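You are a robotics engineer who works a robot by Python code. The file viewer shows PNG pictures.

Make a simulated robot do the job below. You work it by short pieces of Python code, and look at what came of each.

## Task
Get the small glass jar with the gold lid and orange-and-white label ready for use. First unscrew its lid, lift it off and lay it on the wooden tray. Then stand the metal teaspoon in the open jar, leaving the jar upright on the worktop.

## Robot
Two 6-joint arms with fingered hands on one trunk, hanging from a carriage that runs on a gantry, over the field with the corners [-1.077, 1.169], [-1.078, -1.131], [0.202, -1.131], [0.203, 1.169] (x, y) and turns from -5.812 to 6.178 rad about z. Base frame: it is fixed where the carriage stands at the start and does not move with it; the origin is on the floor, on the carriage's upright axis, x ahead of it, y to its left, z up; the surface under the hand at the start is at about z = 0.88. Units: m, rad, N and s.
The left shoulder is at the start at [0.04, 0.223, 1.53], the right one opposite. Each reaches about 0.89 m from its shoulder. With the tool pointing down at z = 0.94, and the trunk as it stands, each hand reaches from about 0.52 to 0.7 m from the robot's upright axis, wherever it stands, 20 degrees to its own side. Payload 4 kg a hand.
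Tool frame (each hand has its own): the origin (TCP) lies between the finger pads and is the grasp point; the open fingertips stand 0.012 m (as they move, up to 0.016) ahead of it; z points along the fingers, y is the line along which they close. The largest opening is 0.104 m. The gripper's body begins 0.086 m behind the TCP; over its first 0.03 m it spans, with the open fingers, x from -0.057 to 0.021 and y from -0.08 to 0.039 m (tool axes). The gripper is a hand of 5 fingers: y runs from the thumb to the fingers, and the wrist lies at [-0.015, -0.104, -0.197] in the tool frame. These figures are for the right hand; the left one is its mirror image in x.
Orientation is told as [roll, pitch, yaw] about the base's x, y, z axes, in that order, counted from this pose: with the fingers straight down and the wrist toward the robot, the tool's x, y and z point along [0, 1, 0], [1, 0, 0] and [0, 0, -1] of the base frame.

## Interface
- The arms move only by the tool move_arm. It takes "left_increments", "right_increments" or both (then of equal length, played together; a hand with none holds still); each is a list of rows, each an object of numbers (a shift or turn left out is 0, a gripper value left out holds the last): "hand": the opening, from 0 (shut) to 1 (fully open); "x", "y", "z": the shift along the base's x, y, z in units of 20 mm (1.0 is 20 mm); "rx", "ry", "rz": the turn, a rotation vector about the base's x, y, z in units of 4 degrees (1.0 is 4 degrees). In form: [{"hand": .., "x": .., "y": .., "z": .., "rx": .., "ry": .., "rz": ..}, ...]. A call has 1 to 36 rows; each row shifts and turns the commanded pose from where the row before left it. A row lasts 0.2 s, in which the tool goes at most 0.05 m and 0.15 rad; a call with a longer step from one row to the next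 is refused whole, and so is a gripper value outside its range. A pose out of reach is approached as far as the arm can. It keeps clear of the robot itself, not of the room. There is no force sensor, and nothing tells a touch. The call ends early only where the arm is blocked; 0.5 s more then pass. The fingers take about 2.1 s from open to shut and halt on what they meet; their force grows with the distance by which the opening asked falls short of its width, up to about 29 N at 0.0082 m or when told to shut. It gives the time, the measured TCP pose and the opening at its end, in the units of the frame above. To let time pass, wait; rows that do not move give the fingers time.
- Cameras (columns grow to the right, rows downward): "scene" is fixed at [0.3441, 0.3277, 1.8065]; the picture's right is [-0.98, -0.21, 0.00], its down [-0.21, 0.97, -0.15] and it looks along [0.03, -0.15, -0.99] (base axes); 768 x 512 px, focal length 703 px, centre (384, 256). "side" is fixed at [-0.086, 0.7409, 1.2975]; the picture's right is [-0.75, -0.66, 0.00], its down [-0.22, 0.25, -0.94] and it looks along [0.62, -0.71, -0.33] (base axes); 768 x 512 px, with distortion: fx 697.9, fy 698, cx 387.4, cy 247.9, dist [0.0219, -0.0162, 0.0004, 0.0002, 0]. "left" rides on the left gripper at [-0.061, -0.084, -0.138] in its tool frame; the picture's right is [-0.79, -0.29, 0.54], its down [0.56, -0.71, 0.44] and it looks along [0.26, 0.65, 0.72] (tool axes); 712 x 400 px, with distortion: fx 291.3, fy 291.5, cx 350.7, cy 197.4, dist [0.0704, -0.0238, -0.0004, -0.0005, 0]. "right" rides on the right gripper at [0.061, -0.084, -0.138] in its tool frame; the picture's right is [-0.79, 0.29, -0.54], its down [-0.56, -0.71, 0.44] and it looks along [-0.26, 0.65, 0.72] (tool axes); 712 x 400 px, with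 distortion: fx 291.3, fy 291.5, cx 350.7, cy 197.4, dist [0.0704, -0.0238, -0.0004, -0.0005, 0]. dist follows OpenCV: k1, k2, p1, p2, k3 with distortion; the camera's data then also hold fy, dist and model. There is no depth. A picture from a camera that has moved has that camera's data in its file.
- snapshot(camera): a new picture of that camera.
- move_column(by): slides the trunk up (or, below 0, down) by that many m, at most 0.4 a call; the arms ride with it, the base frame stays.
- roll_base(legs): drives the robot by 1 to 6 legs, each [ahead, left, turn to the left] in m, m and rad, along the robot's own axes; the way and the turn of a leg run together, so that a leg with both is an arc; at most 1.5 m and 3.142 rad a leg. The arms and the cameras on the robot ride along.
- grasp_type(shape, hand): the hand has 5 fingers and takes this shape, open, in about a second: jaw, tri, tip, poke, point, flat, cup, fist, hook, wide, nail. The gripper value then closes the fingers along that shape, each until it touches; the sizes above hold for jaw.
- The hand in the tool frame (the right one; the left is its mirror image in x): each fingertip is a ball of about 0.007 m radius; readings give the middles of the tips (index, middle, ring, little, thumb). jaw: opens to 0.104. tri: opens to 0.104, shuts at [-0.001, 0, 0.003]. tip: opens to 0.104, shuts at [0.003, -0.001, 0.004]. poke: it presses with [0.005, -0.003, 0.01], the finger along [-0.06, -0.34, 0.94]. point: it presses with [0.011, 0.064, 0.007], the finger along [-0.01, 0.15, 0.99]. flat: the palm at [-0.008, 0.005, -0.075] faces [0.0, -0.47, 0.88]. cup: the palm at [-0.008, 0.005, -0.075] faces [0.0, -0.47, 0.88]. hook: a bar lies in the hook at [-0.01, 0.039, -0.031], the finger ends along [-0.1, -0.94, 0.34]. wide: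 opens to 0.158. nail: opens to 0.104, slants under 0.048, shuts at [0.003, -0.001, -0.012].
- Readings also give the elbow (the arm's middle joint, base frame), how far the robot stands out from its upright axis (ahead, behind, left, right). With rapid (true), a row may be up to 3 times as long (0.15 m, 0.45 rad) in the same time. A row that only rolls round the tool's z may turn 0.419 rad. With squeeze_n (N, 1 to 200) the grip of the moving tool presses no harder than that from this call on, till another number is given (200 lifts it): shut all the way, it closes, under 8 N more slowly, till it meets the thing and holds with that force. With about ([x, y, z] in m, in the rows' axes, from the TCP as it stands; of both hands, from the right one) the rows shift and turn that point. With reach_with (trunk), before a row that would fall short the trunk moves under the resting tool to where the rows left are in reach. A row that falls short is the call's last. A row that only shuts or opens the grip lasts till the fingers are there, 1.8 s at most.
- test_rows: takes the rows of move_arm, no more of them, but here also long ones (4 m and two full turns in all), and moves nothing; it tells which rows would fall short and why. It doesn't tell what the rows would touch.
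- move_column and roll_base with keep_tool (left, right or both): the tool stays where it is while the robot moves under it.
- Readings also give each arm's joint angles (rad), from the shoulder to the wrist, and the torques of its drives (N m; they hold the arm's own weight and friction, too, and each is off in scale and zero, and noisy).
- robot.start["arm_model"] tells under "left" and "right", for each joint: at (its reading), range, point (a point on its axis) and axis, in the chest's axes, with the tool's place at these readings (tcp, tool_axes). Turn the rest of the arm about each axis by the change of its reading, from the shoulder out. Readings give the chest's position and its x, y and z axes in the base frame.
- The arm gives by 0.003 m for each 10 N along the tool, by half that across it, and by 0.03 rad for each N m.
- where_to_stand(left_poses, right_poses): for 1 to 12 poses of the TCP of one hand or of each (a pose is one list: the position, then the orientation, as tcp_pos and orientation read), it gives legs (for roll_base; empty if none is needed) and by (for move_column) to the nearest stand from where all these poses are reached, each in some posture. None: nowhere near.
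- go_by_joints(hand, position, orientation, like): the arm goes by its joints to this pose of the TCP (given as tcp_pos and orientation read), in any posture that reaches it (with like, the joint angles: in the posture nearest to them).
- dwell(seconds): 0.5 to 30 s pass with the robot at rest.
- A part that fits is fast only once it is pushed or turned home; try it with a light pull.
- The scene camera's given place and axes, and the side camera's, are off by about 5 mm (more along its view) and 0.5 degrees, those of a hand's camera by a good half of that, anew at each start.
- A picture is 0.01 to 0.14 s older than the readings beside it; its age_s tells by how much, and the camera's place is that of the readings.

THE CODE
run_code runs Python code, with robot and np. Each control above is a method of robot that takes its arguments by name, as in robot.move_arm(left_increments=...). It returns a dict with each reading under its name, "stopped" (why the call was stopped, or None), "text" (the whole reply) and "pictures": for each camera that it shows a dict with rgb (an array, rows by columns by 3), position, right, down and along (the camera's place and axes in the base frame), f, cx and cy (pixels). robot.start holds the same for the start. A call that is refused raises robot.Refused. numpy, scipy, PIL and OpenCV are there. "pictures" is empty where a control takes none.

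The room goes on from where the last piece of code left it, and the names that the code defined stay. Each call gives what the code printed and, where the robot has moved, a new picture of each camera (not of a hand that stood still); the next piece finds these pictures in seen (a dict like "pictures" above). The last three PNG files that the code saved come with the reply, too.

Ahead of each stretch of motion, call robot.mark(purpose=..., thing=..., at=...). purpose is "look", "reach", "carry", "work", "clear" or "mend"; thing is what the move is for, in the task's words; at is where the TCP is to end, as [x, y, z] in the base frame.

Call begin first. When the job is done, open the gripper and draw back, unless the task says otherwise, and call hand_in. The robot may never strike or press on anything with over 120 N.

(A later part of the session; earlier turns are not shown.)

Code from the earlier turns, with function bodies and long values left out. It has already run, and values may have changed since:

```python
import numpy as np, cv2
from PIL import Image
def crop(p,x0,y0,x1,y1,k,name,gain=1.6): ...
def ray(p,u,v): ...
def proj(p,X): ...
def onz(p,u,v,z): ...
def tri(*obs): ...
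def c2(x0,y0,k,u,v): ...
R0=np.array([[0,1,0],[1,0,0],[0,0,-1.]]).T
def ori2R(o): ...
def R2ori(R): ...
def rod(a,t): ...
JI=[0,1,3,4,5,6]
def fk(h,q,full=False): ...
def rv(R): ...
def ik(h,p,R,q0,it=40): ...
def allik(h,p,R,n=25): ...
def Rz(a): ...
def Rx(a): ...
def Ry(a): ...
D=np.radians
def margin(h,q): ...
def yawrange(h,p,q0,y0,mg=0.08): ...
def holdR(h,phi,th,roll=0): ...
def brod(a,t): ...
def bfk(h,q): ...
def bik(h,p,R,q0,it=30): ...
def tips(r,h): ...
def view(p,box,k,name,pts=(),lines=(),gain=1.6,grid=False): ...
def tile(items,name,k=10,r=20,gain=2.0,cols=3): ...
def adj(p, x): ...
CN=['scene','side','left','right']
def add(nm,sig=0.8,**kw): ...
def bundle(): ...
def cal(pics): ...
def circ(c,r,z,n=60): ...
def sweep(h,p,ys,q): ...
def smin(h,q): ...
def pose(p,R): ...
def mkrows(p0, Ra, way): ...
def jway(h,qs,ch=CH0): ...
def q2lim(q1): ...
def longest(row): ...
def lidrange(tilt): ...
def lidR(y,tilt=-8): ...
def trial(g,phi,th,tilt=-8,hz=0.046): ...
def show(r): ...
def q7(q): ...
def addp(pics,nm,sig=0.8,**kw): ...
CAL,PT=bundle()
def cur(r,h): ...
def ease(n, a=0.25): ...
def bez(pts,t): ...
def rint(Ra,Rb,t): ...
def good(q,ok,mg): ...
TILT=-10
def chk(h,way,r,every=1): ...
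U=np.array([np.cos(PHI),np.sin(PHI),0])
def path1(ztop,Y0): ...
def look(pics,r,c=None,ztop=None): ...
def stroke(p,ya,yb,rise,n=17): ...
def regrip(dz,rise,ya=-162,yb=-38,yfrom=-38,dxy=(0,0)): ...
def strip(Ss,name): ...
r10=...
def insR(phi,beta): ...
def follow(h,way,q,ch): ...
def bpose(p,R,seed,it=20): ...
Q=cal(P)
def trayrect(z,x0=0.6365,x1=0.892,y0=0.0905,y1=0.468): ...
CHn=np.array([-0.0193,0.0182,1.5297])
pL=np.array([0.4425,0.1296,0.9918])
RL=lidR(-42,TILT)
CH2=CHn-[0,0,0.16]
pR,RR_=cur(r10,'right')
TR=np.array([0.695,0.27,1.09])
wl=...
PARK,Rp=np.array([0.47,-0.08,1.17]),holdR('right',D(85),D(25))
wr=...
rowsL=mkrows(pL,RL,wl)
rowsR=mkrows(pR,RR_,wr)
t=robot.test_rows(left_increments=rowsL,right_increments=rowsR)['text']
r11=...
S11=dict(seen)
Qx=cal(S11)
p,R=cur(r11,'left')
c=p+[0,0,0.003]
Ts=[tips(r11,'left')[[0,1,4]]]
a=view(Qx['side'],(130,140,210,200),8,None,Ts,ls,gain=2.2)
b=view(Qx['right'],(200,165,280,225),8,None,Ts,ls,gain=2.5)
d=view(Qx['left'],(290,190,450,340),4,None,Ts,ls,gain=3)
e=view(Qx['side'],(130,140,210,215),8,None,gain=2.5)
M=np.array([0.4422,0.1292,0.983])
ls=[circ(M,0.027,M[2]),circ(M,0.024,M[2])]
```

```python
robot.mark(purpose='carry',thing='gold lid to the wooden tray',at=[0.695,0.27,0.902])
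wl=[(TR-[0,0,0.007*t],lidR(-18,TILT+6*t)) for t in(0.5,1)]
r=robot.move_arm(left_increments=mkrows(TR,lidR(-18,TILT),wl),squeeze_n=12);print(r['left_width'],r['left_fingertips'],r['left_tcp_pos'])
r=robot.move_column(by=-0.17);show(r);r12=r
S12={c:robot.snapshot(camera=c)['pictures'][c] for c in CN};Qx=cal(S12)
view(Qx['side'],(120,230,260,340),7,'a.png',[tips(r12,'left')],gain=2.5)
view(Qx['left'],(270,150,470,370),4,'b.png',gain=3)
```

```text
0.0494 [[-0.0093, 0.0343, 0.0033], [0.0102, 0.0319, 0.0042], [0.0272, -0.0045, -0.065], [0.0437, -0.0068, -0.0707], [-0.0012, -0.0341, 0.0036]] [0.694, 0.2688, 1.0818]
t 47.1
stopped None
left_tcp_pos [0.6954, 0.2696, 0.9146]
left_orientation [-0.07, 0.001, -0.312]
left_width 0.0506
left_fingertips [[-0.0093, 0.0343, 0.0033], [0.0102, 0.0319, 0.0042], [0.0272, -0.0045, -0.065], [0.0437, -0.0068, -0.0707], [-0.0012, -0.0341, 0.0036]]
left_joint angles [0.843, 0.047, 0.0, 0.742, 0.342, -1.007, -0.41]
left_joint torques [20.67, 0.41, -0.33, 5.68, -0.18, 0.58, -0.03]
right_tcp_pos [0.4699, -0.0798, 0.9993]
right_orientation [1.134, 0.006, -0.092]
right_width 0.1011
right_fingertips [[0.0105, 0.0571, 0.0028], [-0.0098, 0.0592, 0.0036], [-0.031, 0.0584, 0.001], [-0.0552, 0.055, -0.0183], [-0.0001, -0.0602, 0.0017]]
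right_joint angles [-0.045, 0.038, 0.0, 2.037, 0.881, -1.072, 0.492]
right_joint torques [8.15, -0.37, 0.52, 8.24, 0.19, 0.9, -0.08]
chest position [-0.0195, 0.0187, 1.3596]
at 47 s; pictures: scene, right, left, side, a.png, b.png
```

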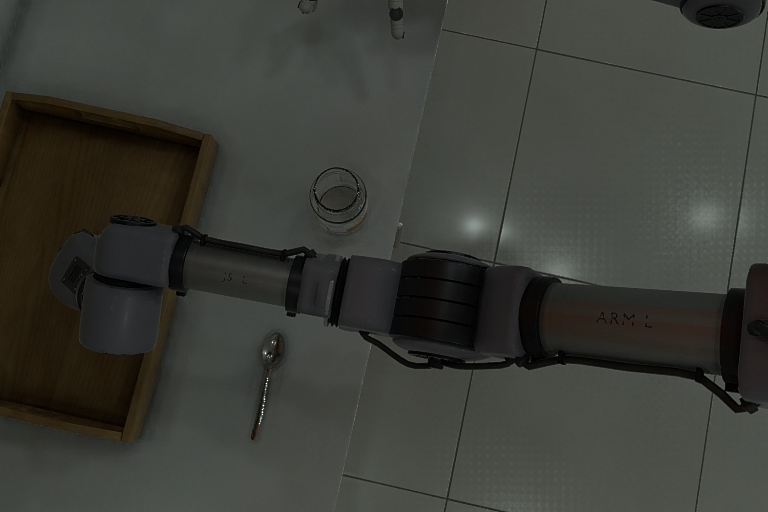

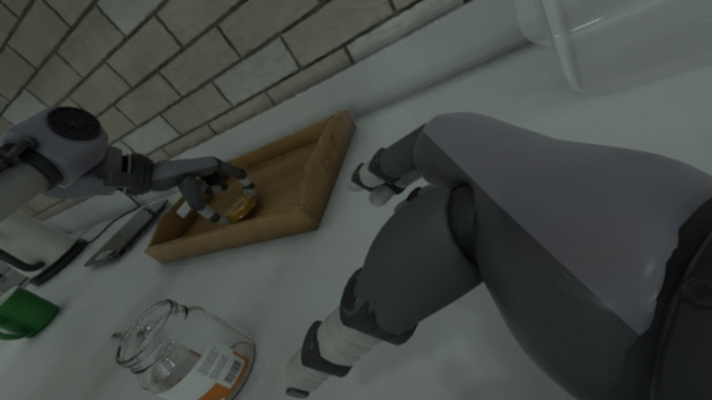

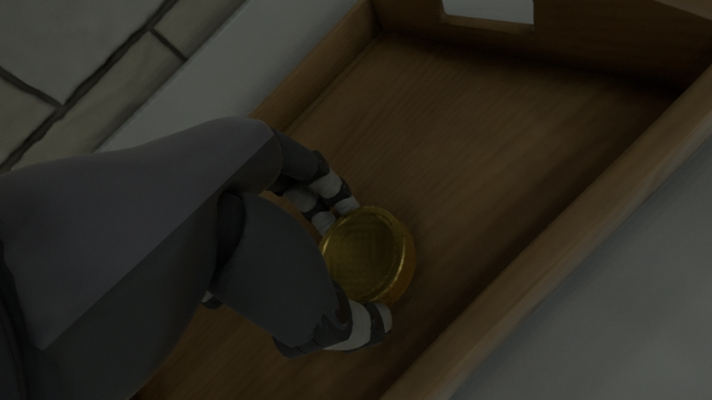

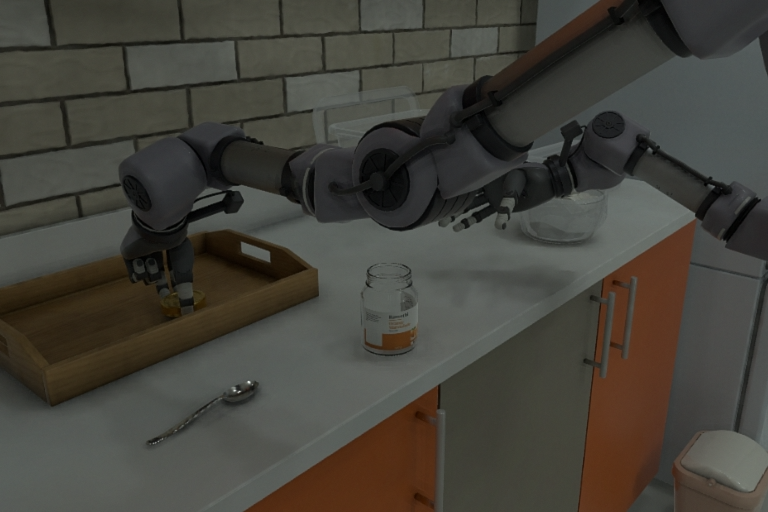

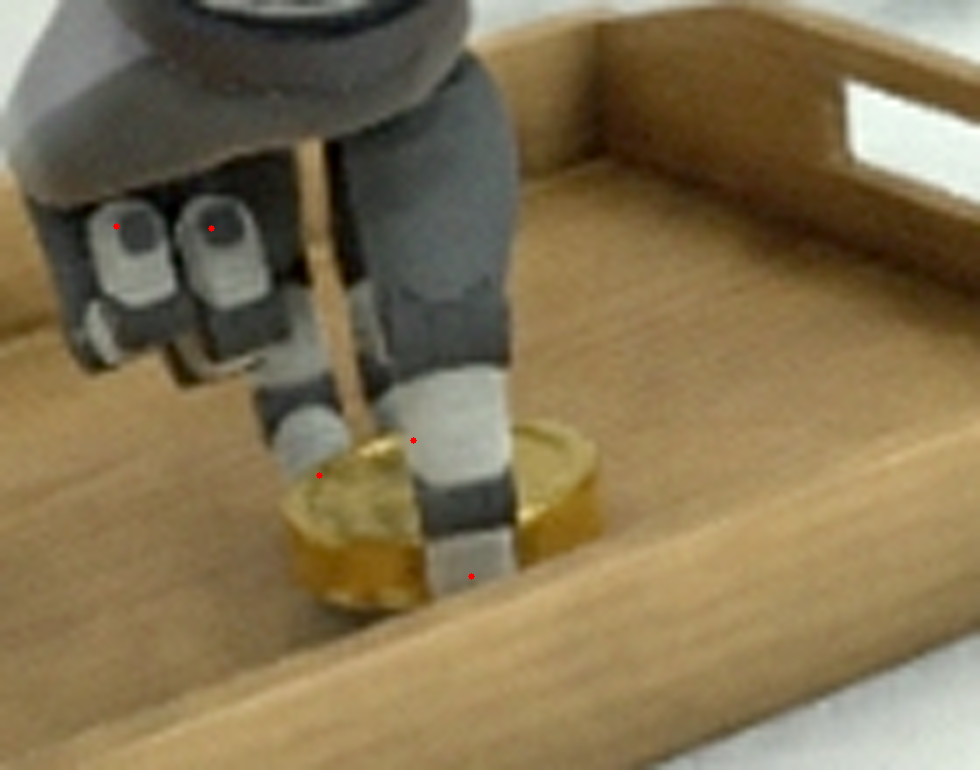

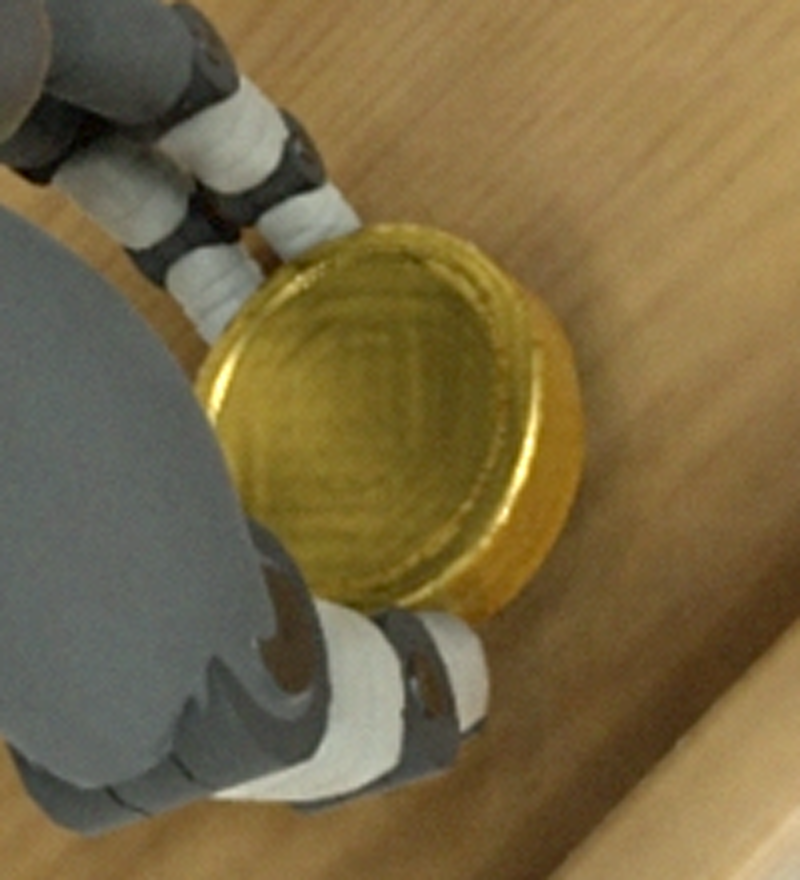

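```python
robot.mark(purpose='carry',thing='gold lid to the wooden tray',at=[0.695,0.27,0.902])
r=robot.move_arm(left_increments=[dict(z=-0.25),dict(z=-0.2),dict(z=-0.12),dict(z=-0.03)]);print(r['left_tcp_pos'],r['left_joint torques'],r['left_fingertips'],r['stopped'])
robot.mark(purpose='clear',thing='gold lid',at=[0.665,0.29,0.975])
p0=np.array([0.695,0.27,0.901]);Ra=lidR(-18,-4)
wl=[(bez([p0,p0+[0,0,0.055],[0.665,0.29,0.975]],t),lidR(-18+4*t*t,-4+2*t*t)) for t in ease(6,0.35)]
r=robot.move_arm(left_increments=[dict(hand=0.72)]+mkrows(p0,Ra,wl));show(r)
robot.mark(purpose='reach',thing='metal teaspoon',at=[0.483,0.422,0.875])
r=robot.grasp_type(shape='nail',hand='left');show(r);r13=r
```

```text
[0.6953, 0.2692, 0.9017] [19.37, 0.78, -0.31, 5.25, -0.26, 0.52, -0.03] [[-0.0092, 0.0335, 0.0034], [0.0098, 0.0313, 0.0043], [0.0272, -0.0045, -0.065], [0.0437, -0.0068, -0.0707], [-0.0003, -0.034, 0.0025]] None
t 51.0
stopped None
left_tcp_pos [0.6647, 0.2902, 0.9742]
left_orientation [-0.033, -0.002, -0.244]
left_width 0.0757
left_fingertips [[-0.01, 0.045, 0.0045], [0.0104, 0.0442, 0.0041], [0.0264, -0.0066, -0.0557], [0.0421, -0.0097, -0.0622], [0.0001, -0.0463, 0.0032]]
left_joint angles [0.695, 0.068, 0.0, 1.192, 0.253, -1.267, -0.257]
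left_joint torques [19.06, 1.78, -0.48, 5.51, -0.31, 0.6, 0.0]
right_tcp_pos [0.4691, -0.0802, 0.9991]
right_orientation [1.134, 0.006, -0.092]
right_width 0.1011
right_fingertips [[0.0105, 0.0571, 0.0028], [-0.0098, 0.0592, 0.0036], [-0.031, 0.0584, 0.001], [-0.0552, 0.055, -0.0183], [-0.0001, -0.0602, 0.0017]]
right_joint angles [-0.045, 0.038, 0.0, 2.033, 0.883, -1.07, 0.49]
right_joint torques [8.34, -0.45, 0.29, 8.67, 0.09, 0.89, -0.02]
chest position [-0.0196, 0.0187, 1.3595]
t 51.9
stopped None
left_tcp_pos [0.6651, 0.2903, 0.9743]
left_orientation [-0.033, -0.001, -0.244]
left_width 0.0955
left_fingertips [[-0.011, 0.057, 0.0027], [0.01, -0.003, -0.0417], [0.0264, -0.0066, -0.0557], [0.0421, -0.0097, -0.0622], [0.0002, -0.059, 0.0019]]
left_joint angles [0.696, 0.07, 0.0, 1.19, 0.255, -1.267, -0.258]
left_joint torques [18.56, 1.34, -0.57, 5.59, -0.33, 0.59, 0.04]
right_tcp_pos [0.4691, -0.0801, 0.9991]
right_orientation [1.134, 0.006, -0.092]
right_width 0.1011
right_fingertips [[0.0105, 0.0571, 0.0028], [-0.0098, 0.0592, 0.0036], [-0.031, 0.0584, 0.001], [-0.0552, 0.055, -0.0183], [-0.0001, -0.0602, 0.0017]]
right_joint angles [-0.045, 0.038, 0.0, 2.033, 0.883, -1.07, 0.49]
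right_joint torques [8.74, 0.2, 0.38, 8.76, 0.12, 0.81, -0.01]
chest position [-0.0196, 0.0187, 1.3595]
at 52 s; pictures: scene, left, side
```

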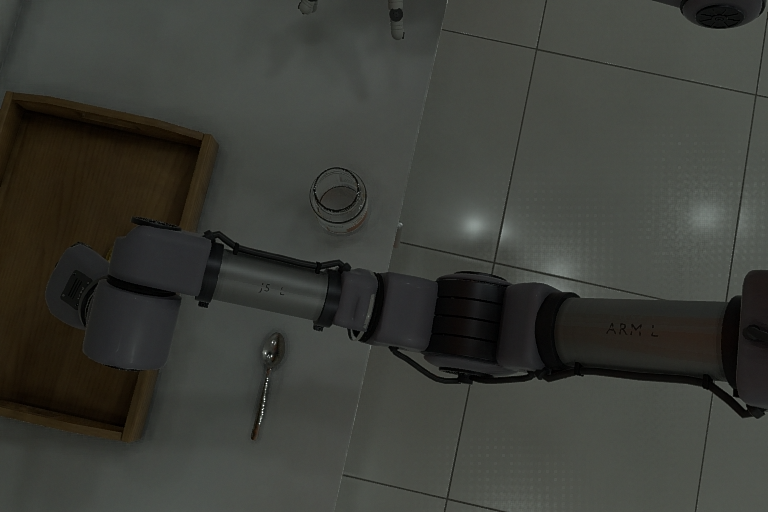

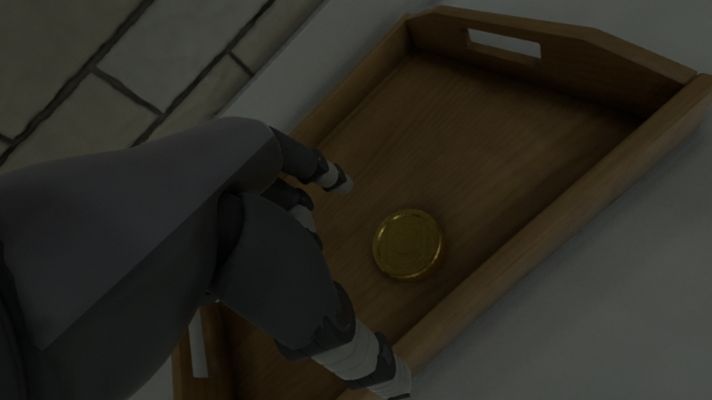

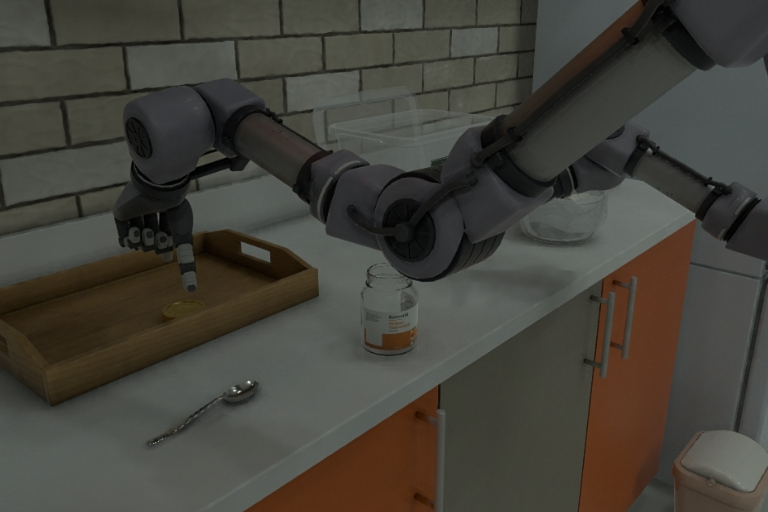

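```python
CHn=np.array([-0.0195,0.0186,1.3597])
p0=np.array([0.665,0.29,0.975]);Ra=lidR(-14,-2)
SP=np.array([0.483,0.423,0.900]);RS=Rz(D(0.5))@R0
wl=[(bez([p0,[0.52,0.395,0.99],[0.483,0.423,0.96],SP],t),rint(Ra,RS,min(1,t*1.3)),0.19) for t in ease(13,0.3)]
chk('left',wl,r13,3)
rows=mkrows(p0,Ra,wl)
t=robot.test_rows(left_increments=rows)['text'];print(t)
if t.startswith('every row'):
    r=robot.move_arm(left_increments=rows);show(r);r14=r
    S14={c:robot.snapshot(camera=c)['pictures'][c] for c in CN};Qx=cal(S14)
    ln=np.array([PT['send'],[0.4828,0.42,0.882],PT['sneck'],PT['stip']]);Tt=tips(r14,'left')[[0,4]]
    view(Qx['side'],(120,350,280,470),7,'a.png',[Tt,ln],gain=2.2)
    view(Qx['left'],(290,170,520,330),5,'b.png',[Tt,ln],gain=2.5)
```

```text
1 [0.6589 0.2944 0.9756] True [ 0.68  0.08  1.23  0.26 -1.29 -0.25] body 0.406
4 [0.5826 0.3498 0.9785] True [ 0.44  0.23  1.6   0.35 -1.4  -0.14] body 0.462
7 [0.5112 0.402  0.961 ] True [ 0.19  0.42  1.82  0.43 -1.34  0.05] body 0.618
10 [0.4849 0.4216 0.9213] True [ 0.07  0.46  1.81  0.4  -1.21  0.12] body 0.652
13 [0.483 0.423 0.9  ] True [ 0.05  0.44  1.77  0.39 -1.16  0.1 ] body 0.633
every row is in reach
left fingertips at the last pose, as now bent (base frame): [[0.54, 0.412, 0.897], [0.479, 0.432, 0.947], [0.476, 0.448, 0.956], [0.472, 0.464, 0.962], [0.423, 0.422, 0.899]]
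t 57.5
stopped None
left_tcp_pos [0.4826, 0.4226, 0.8991]
left_orientation [-0.003, -0.004, 0.008]
left_width 0.0199
left_fingertips [[-0.0068, 0.0152, -0.0121], [0.0102, -0.0032, -0.0465], [0.026, -0.0073, -0.055], [0.0421, -0.0097, -0.0622], [-0.0018, -0.0182, -0.0136]]
left_joint angles [0.049, 0.442, 0.0, 1.766, 0.394, -1.147, 0.099]
left_joint torques [9.61, 8.31, -0.46, 5.39, -0.69, 0.63, 0.0]
right_tcp_pos [0.469, -0.0805, 0.9998]
right_orientation [1.134, 0.006, -0.092]
right_width 0.1011
right_fingertips [[0.0105, 0.0571, 0.0028], [-0.0098, 0.0592, 0.0036], [-0.031, 0.0584, 0.001], [-0.0552, 0.055, -0.0183], [-0.0001, -0.0602, 0.0017]]
right_joint angles [-0.047, 0.038, 0.0, 2.035, 0.881, -1.07, 0.49]
right_joint torques [8.38, -0.12, 0.62, 8.67, 0.1, 0.82, 0.01]
chest position [-0.0196, 0.0186, 1.3595]
at 58 s; pictures: scene, left, side, a.png, b.png
```

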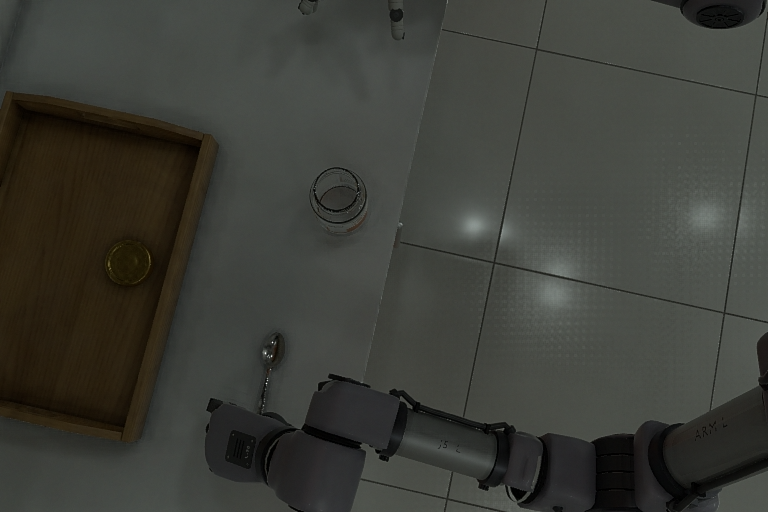

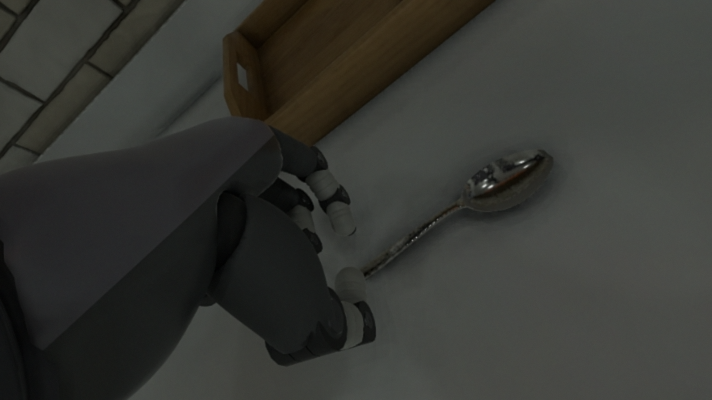

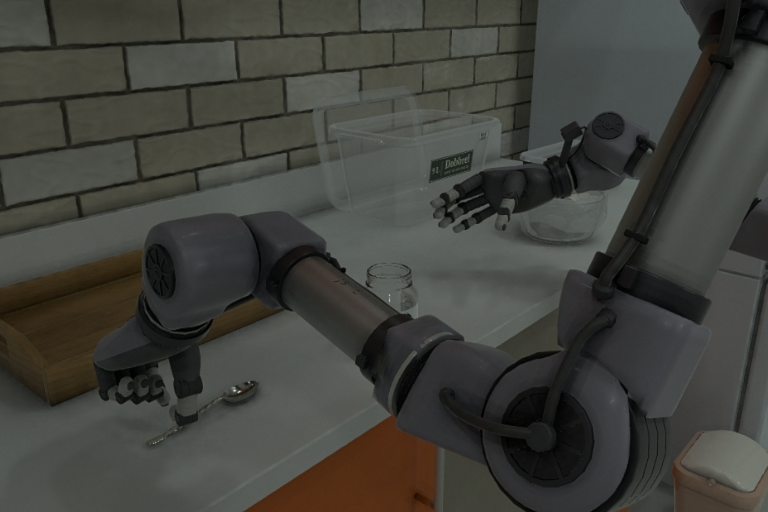

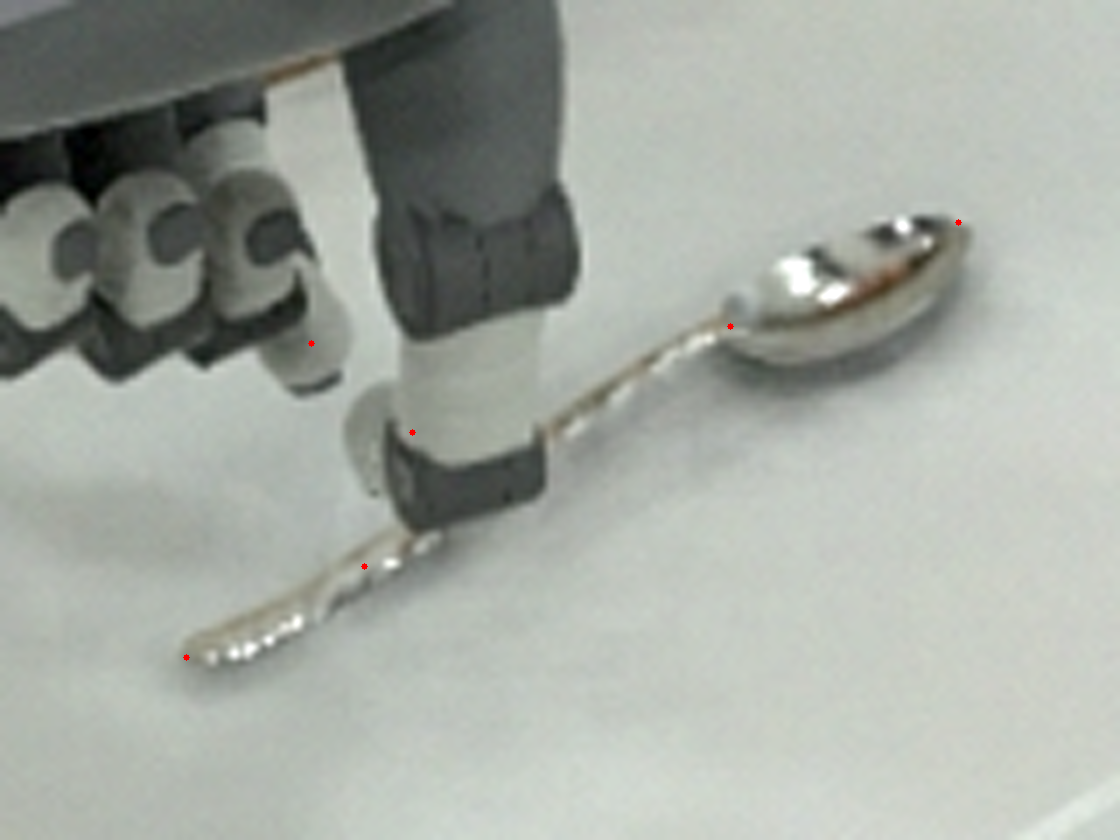

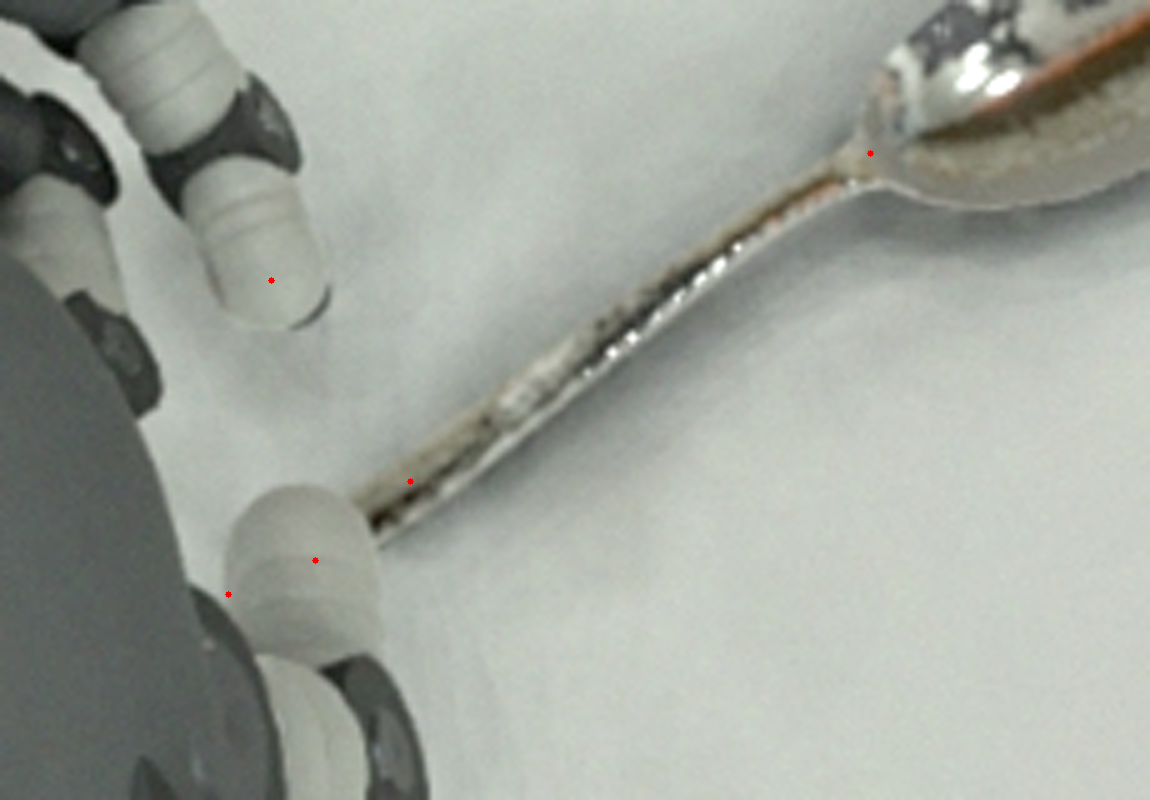

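```python
G1=np.array([0.4835,0.4285,0.873])
wl=[(SP+(G1-SP)*np.array([min(1,1.6*t),min(1,1.6*t),t]),RS) for t in(0.22,0.5,0.74,0.9,1.0)]
r=robot.move_arm(left_increments=mkrows(SP,RS,wl));show(r);r15=r
S15={c:robot.snapshot(camera=c)['pictures'][c] for c in CN};Qx=cal(S15)
Tt=tips(r15,'left')[[0,4]];print(Tt)
view(Qx['side'],(100,370,240,470),8,'a.png',[Tt],gain=2.2)
view(Qx['left'],(280,170,460,330),6,'b.png',[Tt],gain=2.5)
```

```text
t 58.8
stopped None
left_tcp_pos [0.4835, 0.4273, 0.8737]
left_orientation [-0.004, -0.008, 0.007]
left_width 0.0202
left_fingertips [[-0.0068, 0.0152, -0.0121], [0.0102, -0.0032, -0.0465], [0.026, -0.0073, -0.055], [0.0421, -0.0097, -0.0622], [-0.0018, -0.0182, -0.0136]]
left_joint angles [0.047, 0.424, 0.0, 1.691, 0.394, -1.077, 0.065]
left_joint torques [8.84, 7.62, -0.48, 4.37, -0.52, 0.54, -0.07]
right_tcp_pos [0.4691, -0.0802, 0.9998]
right_orientation [1.134, 0.006, -0.092]
right_width 0.1011
right_fingertips [[0.0105, 0.0571, 0.0028], [-0.0098, 0.0592, 0.0036], [-0.031, 0.0584, 0.001], [-0.0552, 0.055, -0.0183], [-0.0001, -0.0602, 0.0017]]
right_joint angles [-0.047, 0.038, 0.0, 2.035, 0.881, -1.07, 0.49]
right_joint torques [8.47, -0.34, 0.56, 8.17, 0.1, 0.86, -0.06]
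chest position [-0.0196, 0.0188, 1.3596]
[[0.4986 0.4207 0.8859]
 [0.4652 0.4254 0.8872]]
at 59 s; pictures: scene, left, side, a.png, b.png
```

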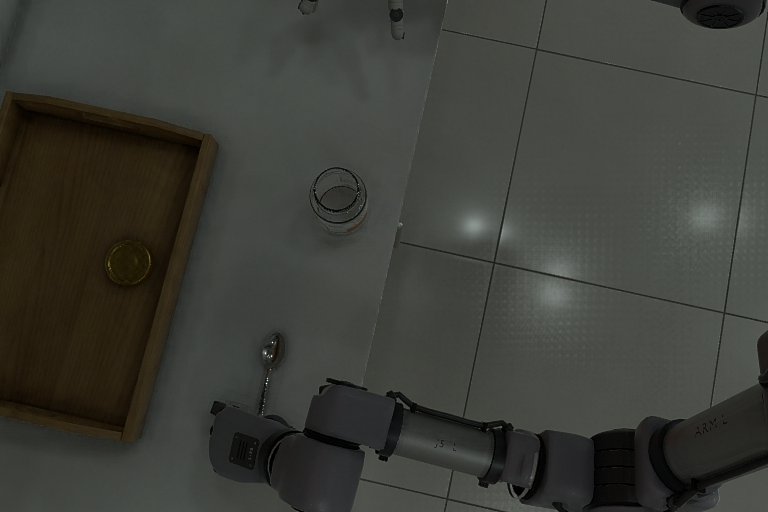

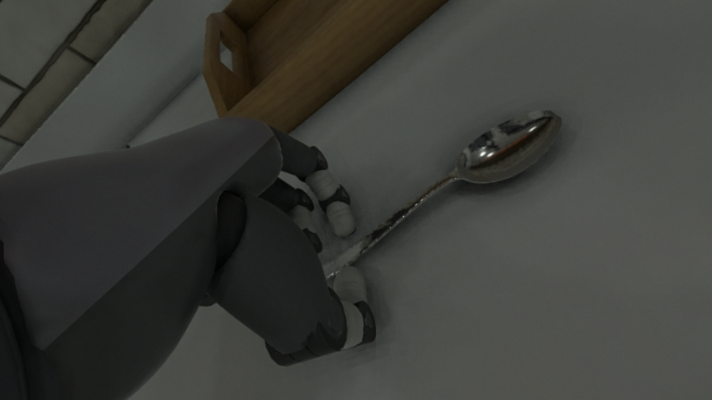

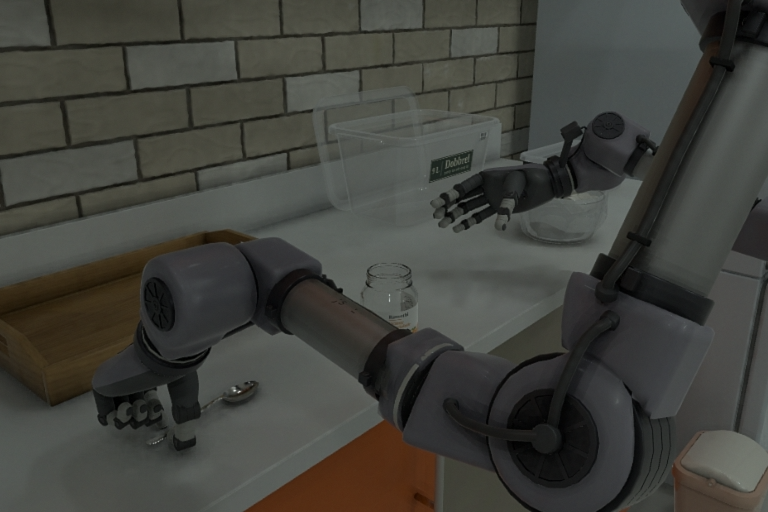

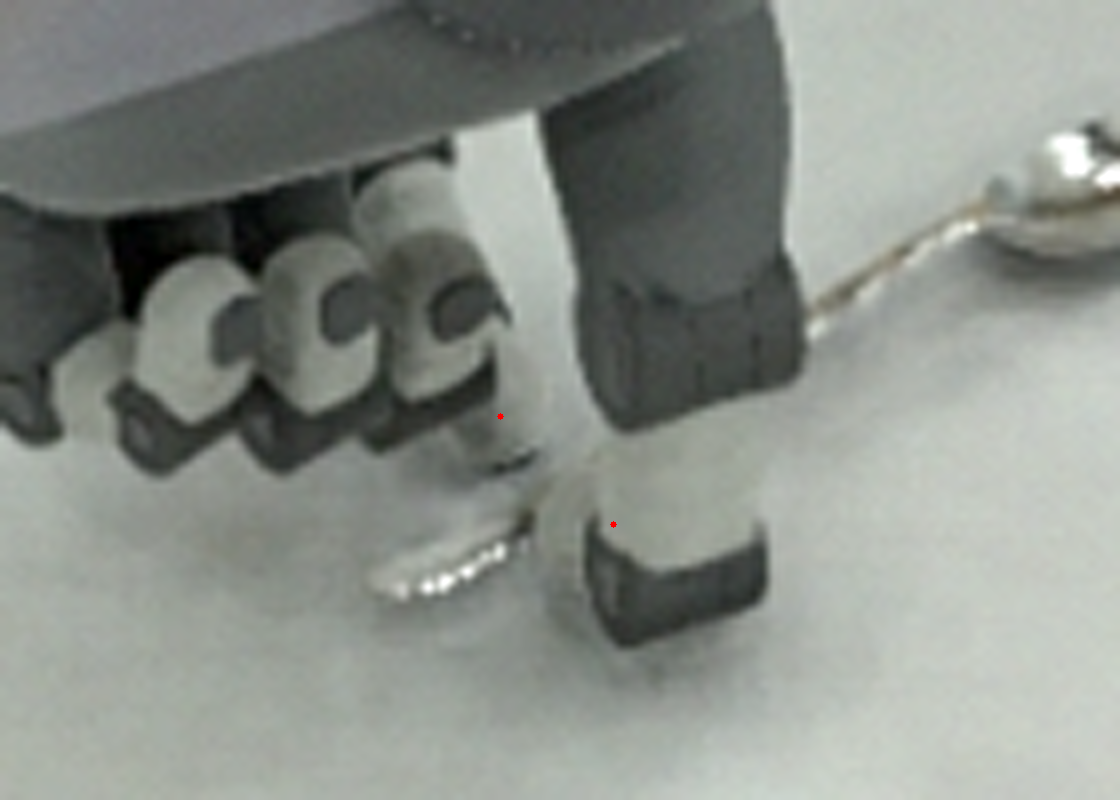

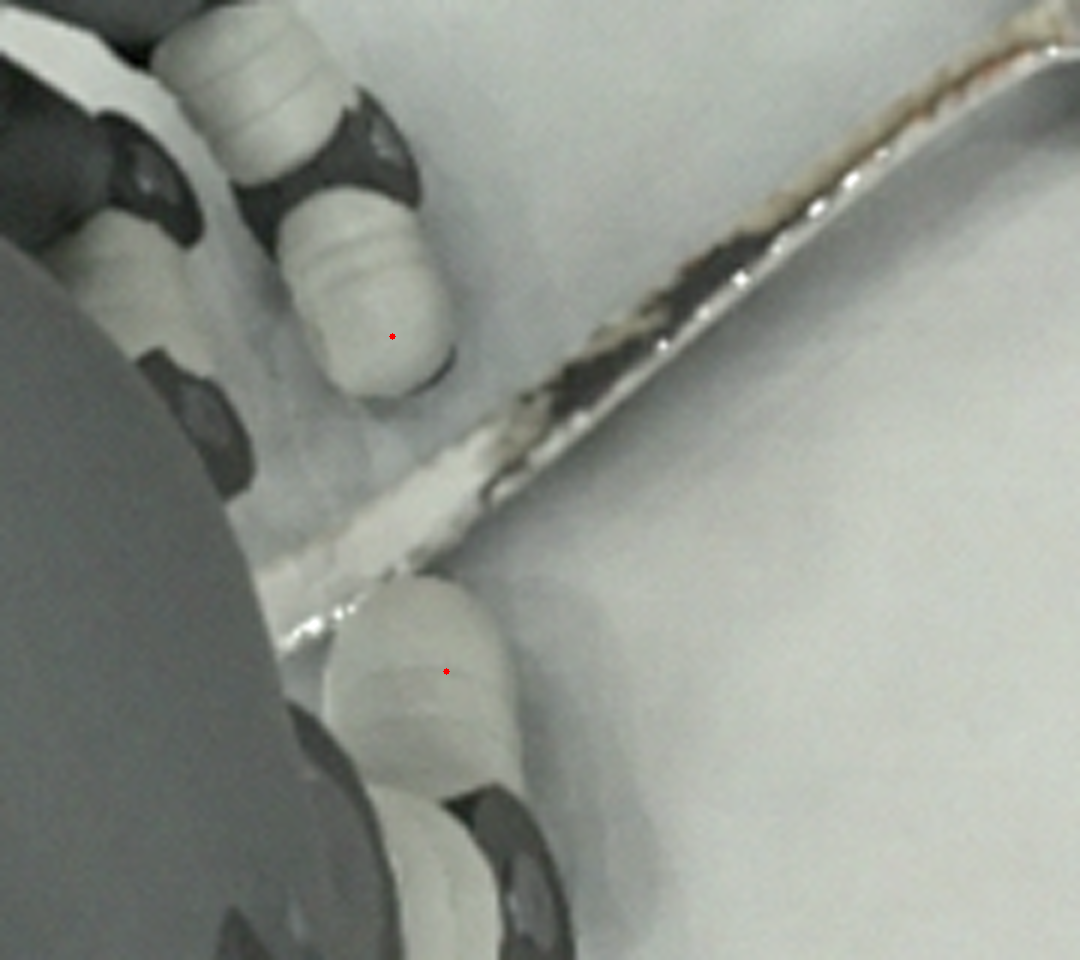

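```python
r=robot.move_arm(left_increments=[dict(z=-0.04),dict(hand=0.0)],squeeze_n=5);print(r['left_width'],r['left_fingertips'],r['left_tcp_pos'],r['t'])
robot.mark(purpose='carry',thing='metal teaspoon into the jar',at=[0.443,0.13,0.995])
r=robot.move_arm(left_increments=[dict(z=0.4)]*5);show(r);r16=r
S16={c:robot.snapshot(camera=c)['pictures'][c] for c in CN};Qx=cal(S16)
Tt=tips(r16,'left')[[0,4]];print(Tt)
view(Qx['side'],(100,330,280,460),6,'a.png',[Tt],gain=2.2)
view(Qx['left'],(280,90,600,330),4,'b.png',[Tt],gain=2.5)
```

```text
0.0102 [[-0.0071, 0.0087, -0.013], [0.0102, -0.0032, -0.0465], [0.026, -0.0073, -0.055], [0.0421, -0.0097, -0.0622], [-0.0011, -0.0133, -0.014]] [0.4843, 0.4268, 0.875] 59.7
t 61.2
stopped None
left_tcp_pos [0.4836, 0.4271, 0.912]
left_orientation [-0.005, -0.004, 0.007]
left_width 0.0
left_fingertips [[-0.0063, 0.0026, -0.0119], [0.0099, -0.0038, -0.0499], [0.0253, -0.0063, -0.0583], [0.0422, -0.0098, -0.0647], [0.0002, -0.0067, -0.0129]]
left_joint angles [0.051, 0.473, 0.0, 1.792, 0.419, -1.169, 0.117]
left_joint torques [9.31, 9.76, -0.5, 5.22, -0.57, 0.5, 0.03]
right_tcp_pos [0.4691, -0.0805, 0.9998]
right_orientation [1.134, 0.006, -0.092]
right_width 0.1011
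right_fingertips [[0.0105, 0.0571, 0.0028], [-0.0098, 0.0592, 0.0036], [-0.031, 0.0584, 0.001], [-0.0552, 0.055, -0.0183], [-0.0001, -0.0602, 0.0017]]
right_joint angles [-0.047, 0.038, 0.0, 2.035, 0.881, -1.07, 0.49]
right_joint torques [8.51, -0.1, 0.48, 8.82, 0.1, 0.82, -0.01]
chest position [-0.0196, 0.0187, 1.3595]
[[0.4862 0.4209 0.9239]
 [0.4768 0.4273 0.9249]]
at 61 s; pictures: scene, left, side, a.png, b.png
```

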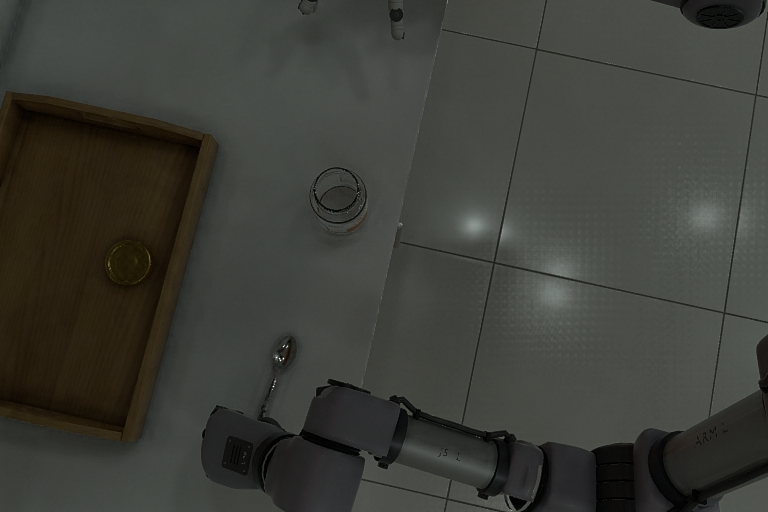

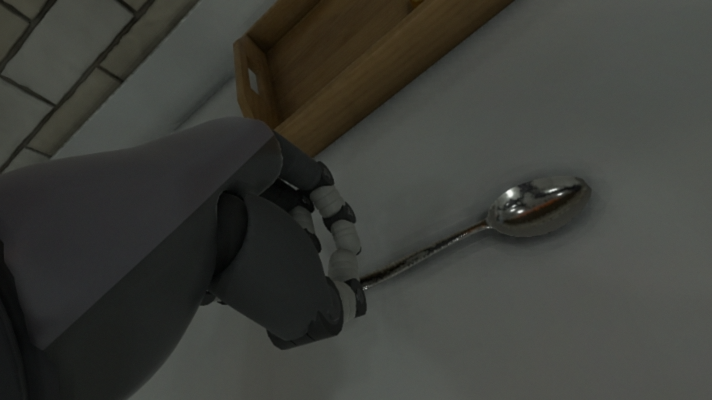

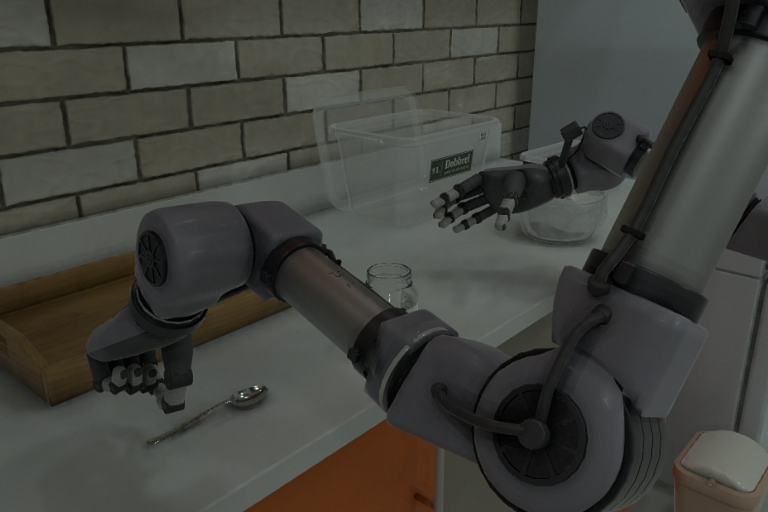

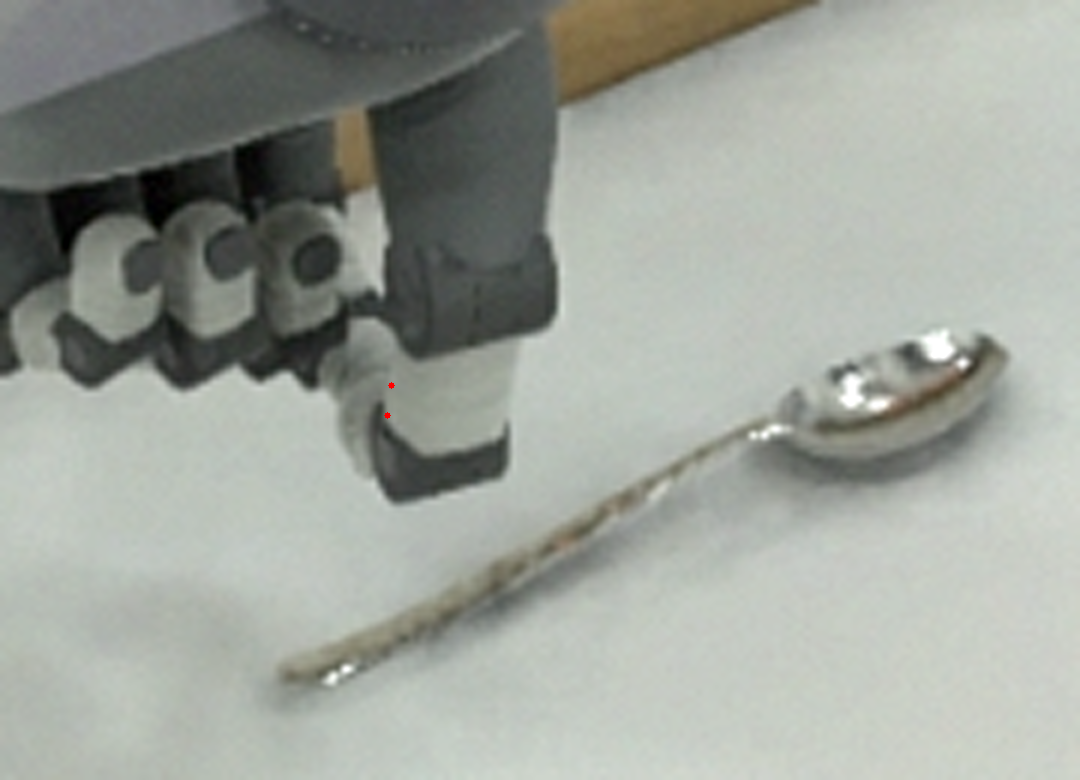

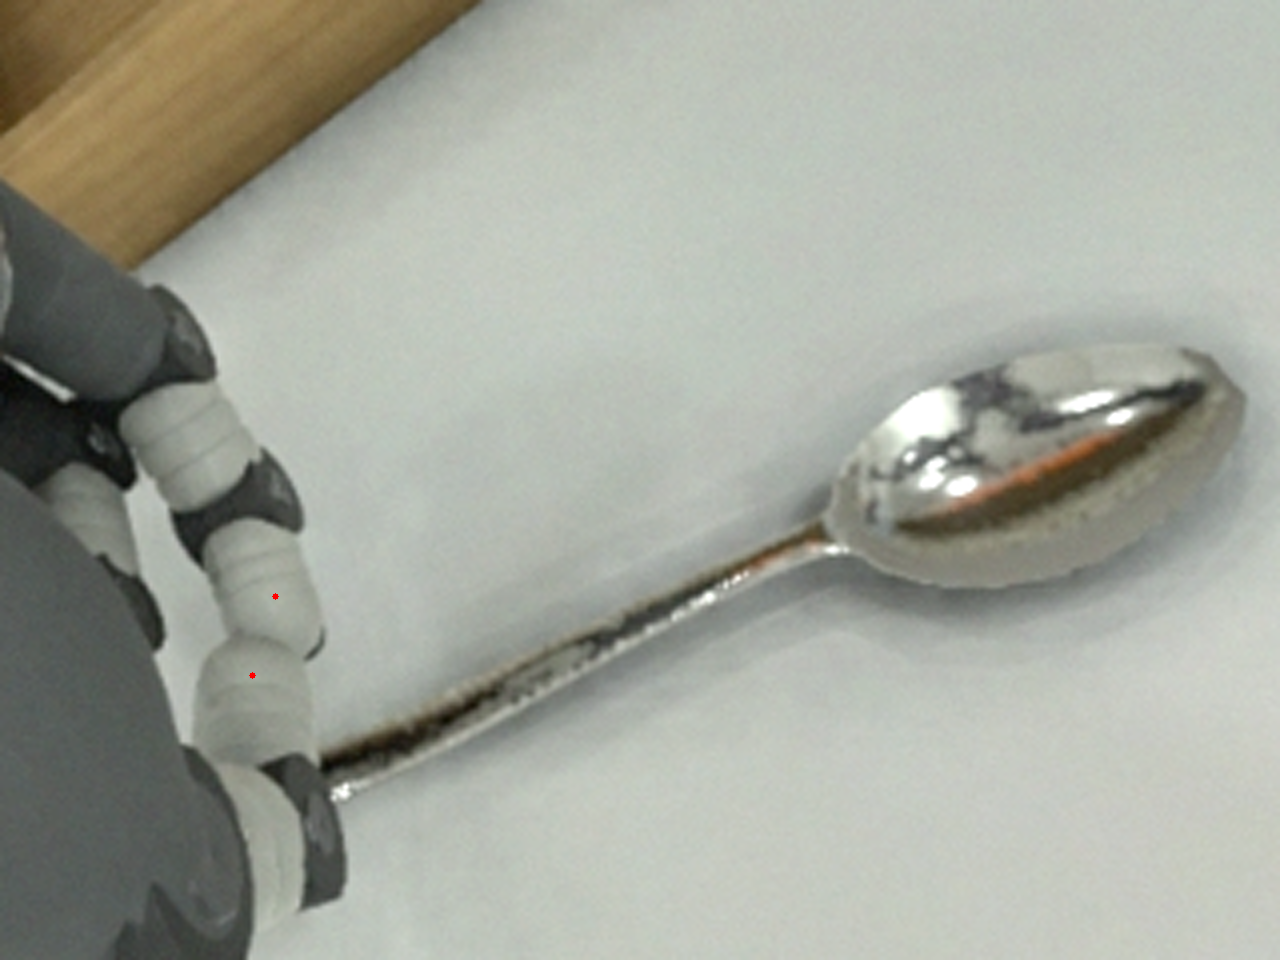

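```python
Q16=cal(S16)
view(Q16['scene'],(240,325,310,430),10,'a.png',gain=2.2)
view(Q16['side'],(140,395,240,455),12,'b.png',gain=2.0)
view(cal(S15)['left'],(315,165,475,285),8,'c.png',gain=2.5)
```

```text
at 61 s; pictures: a.png, b.png, c.png
```

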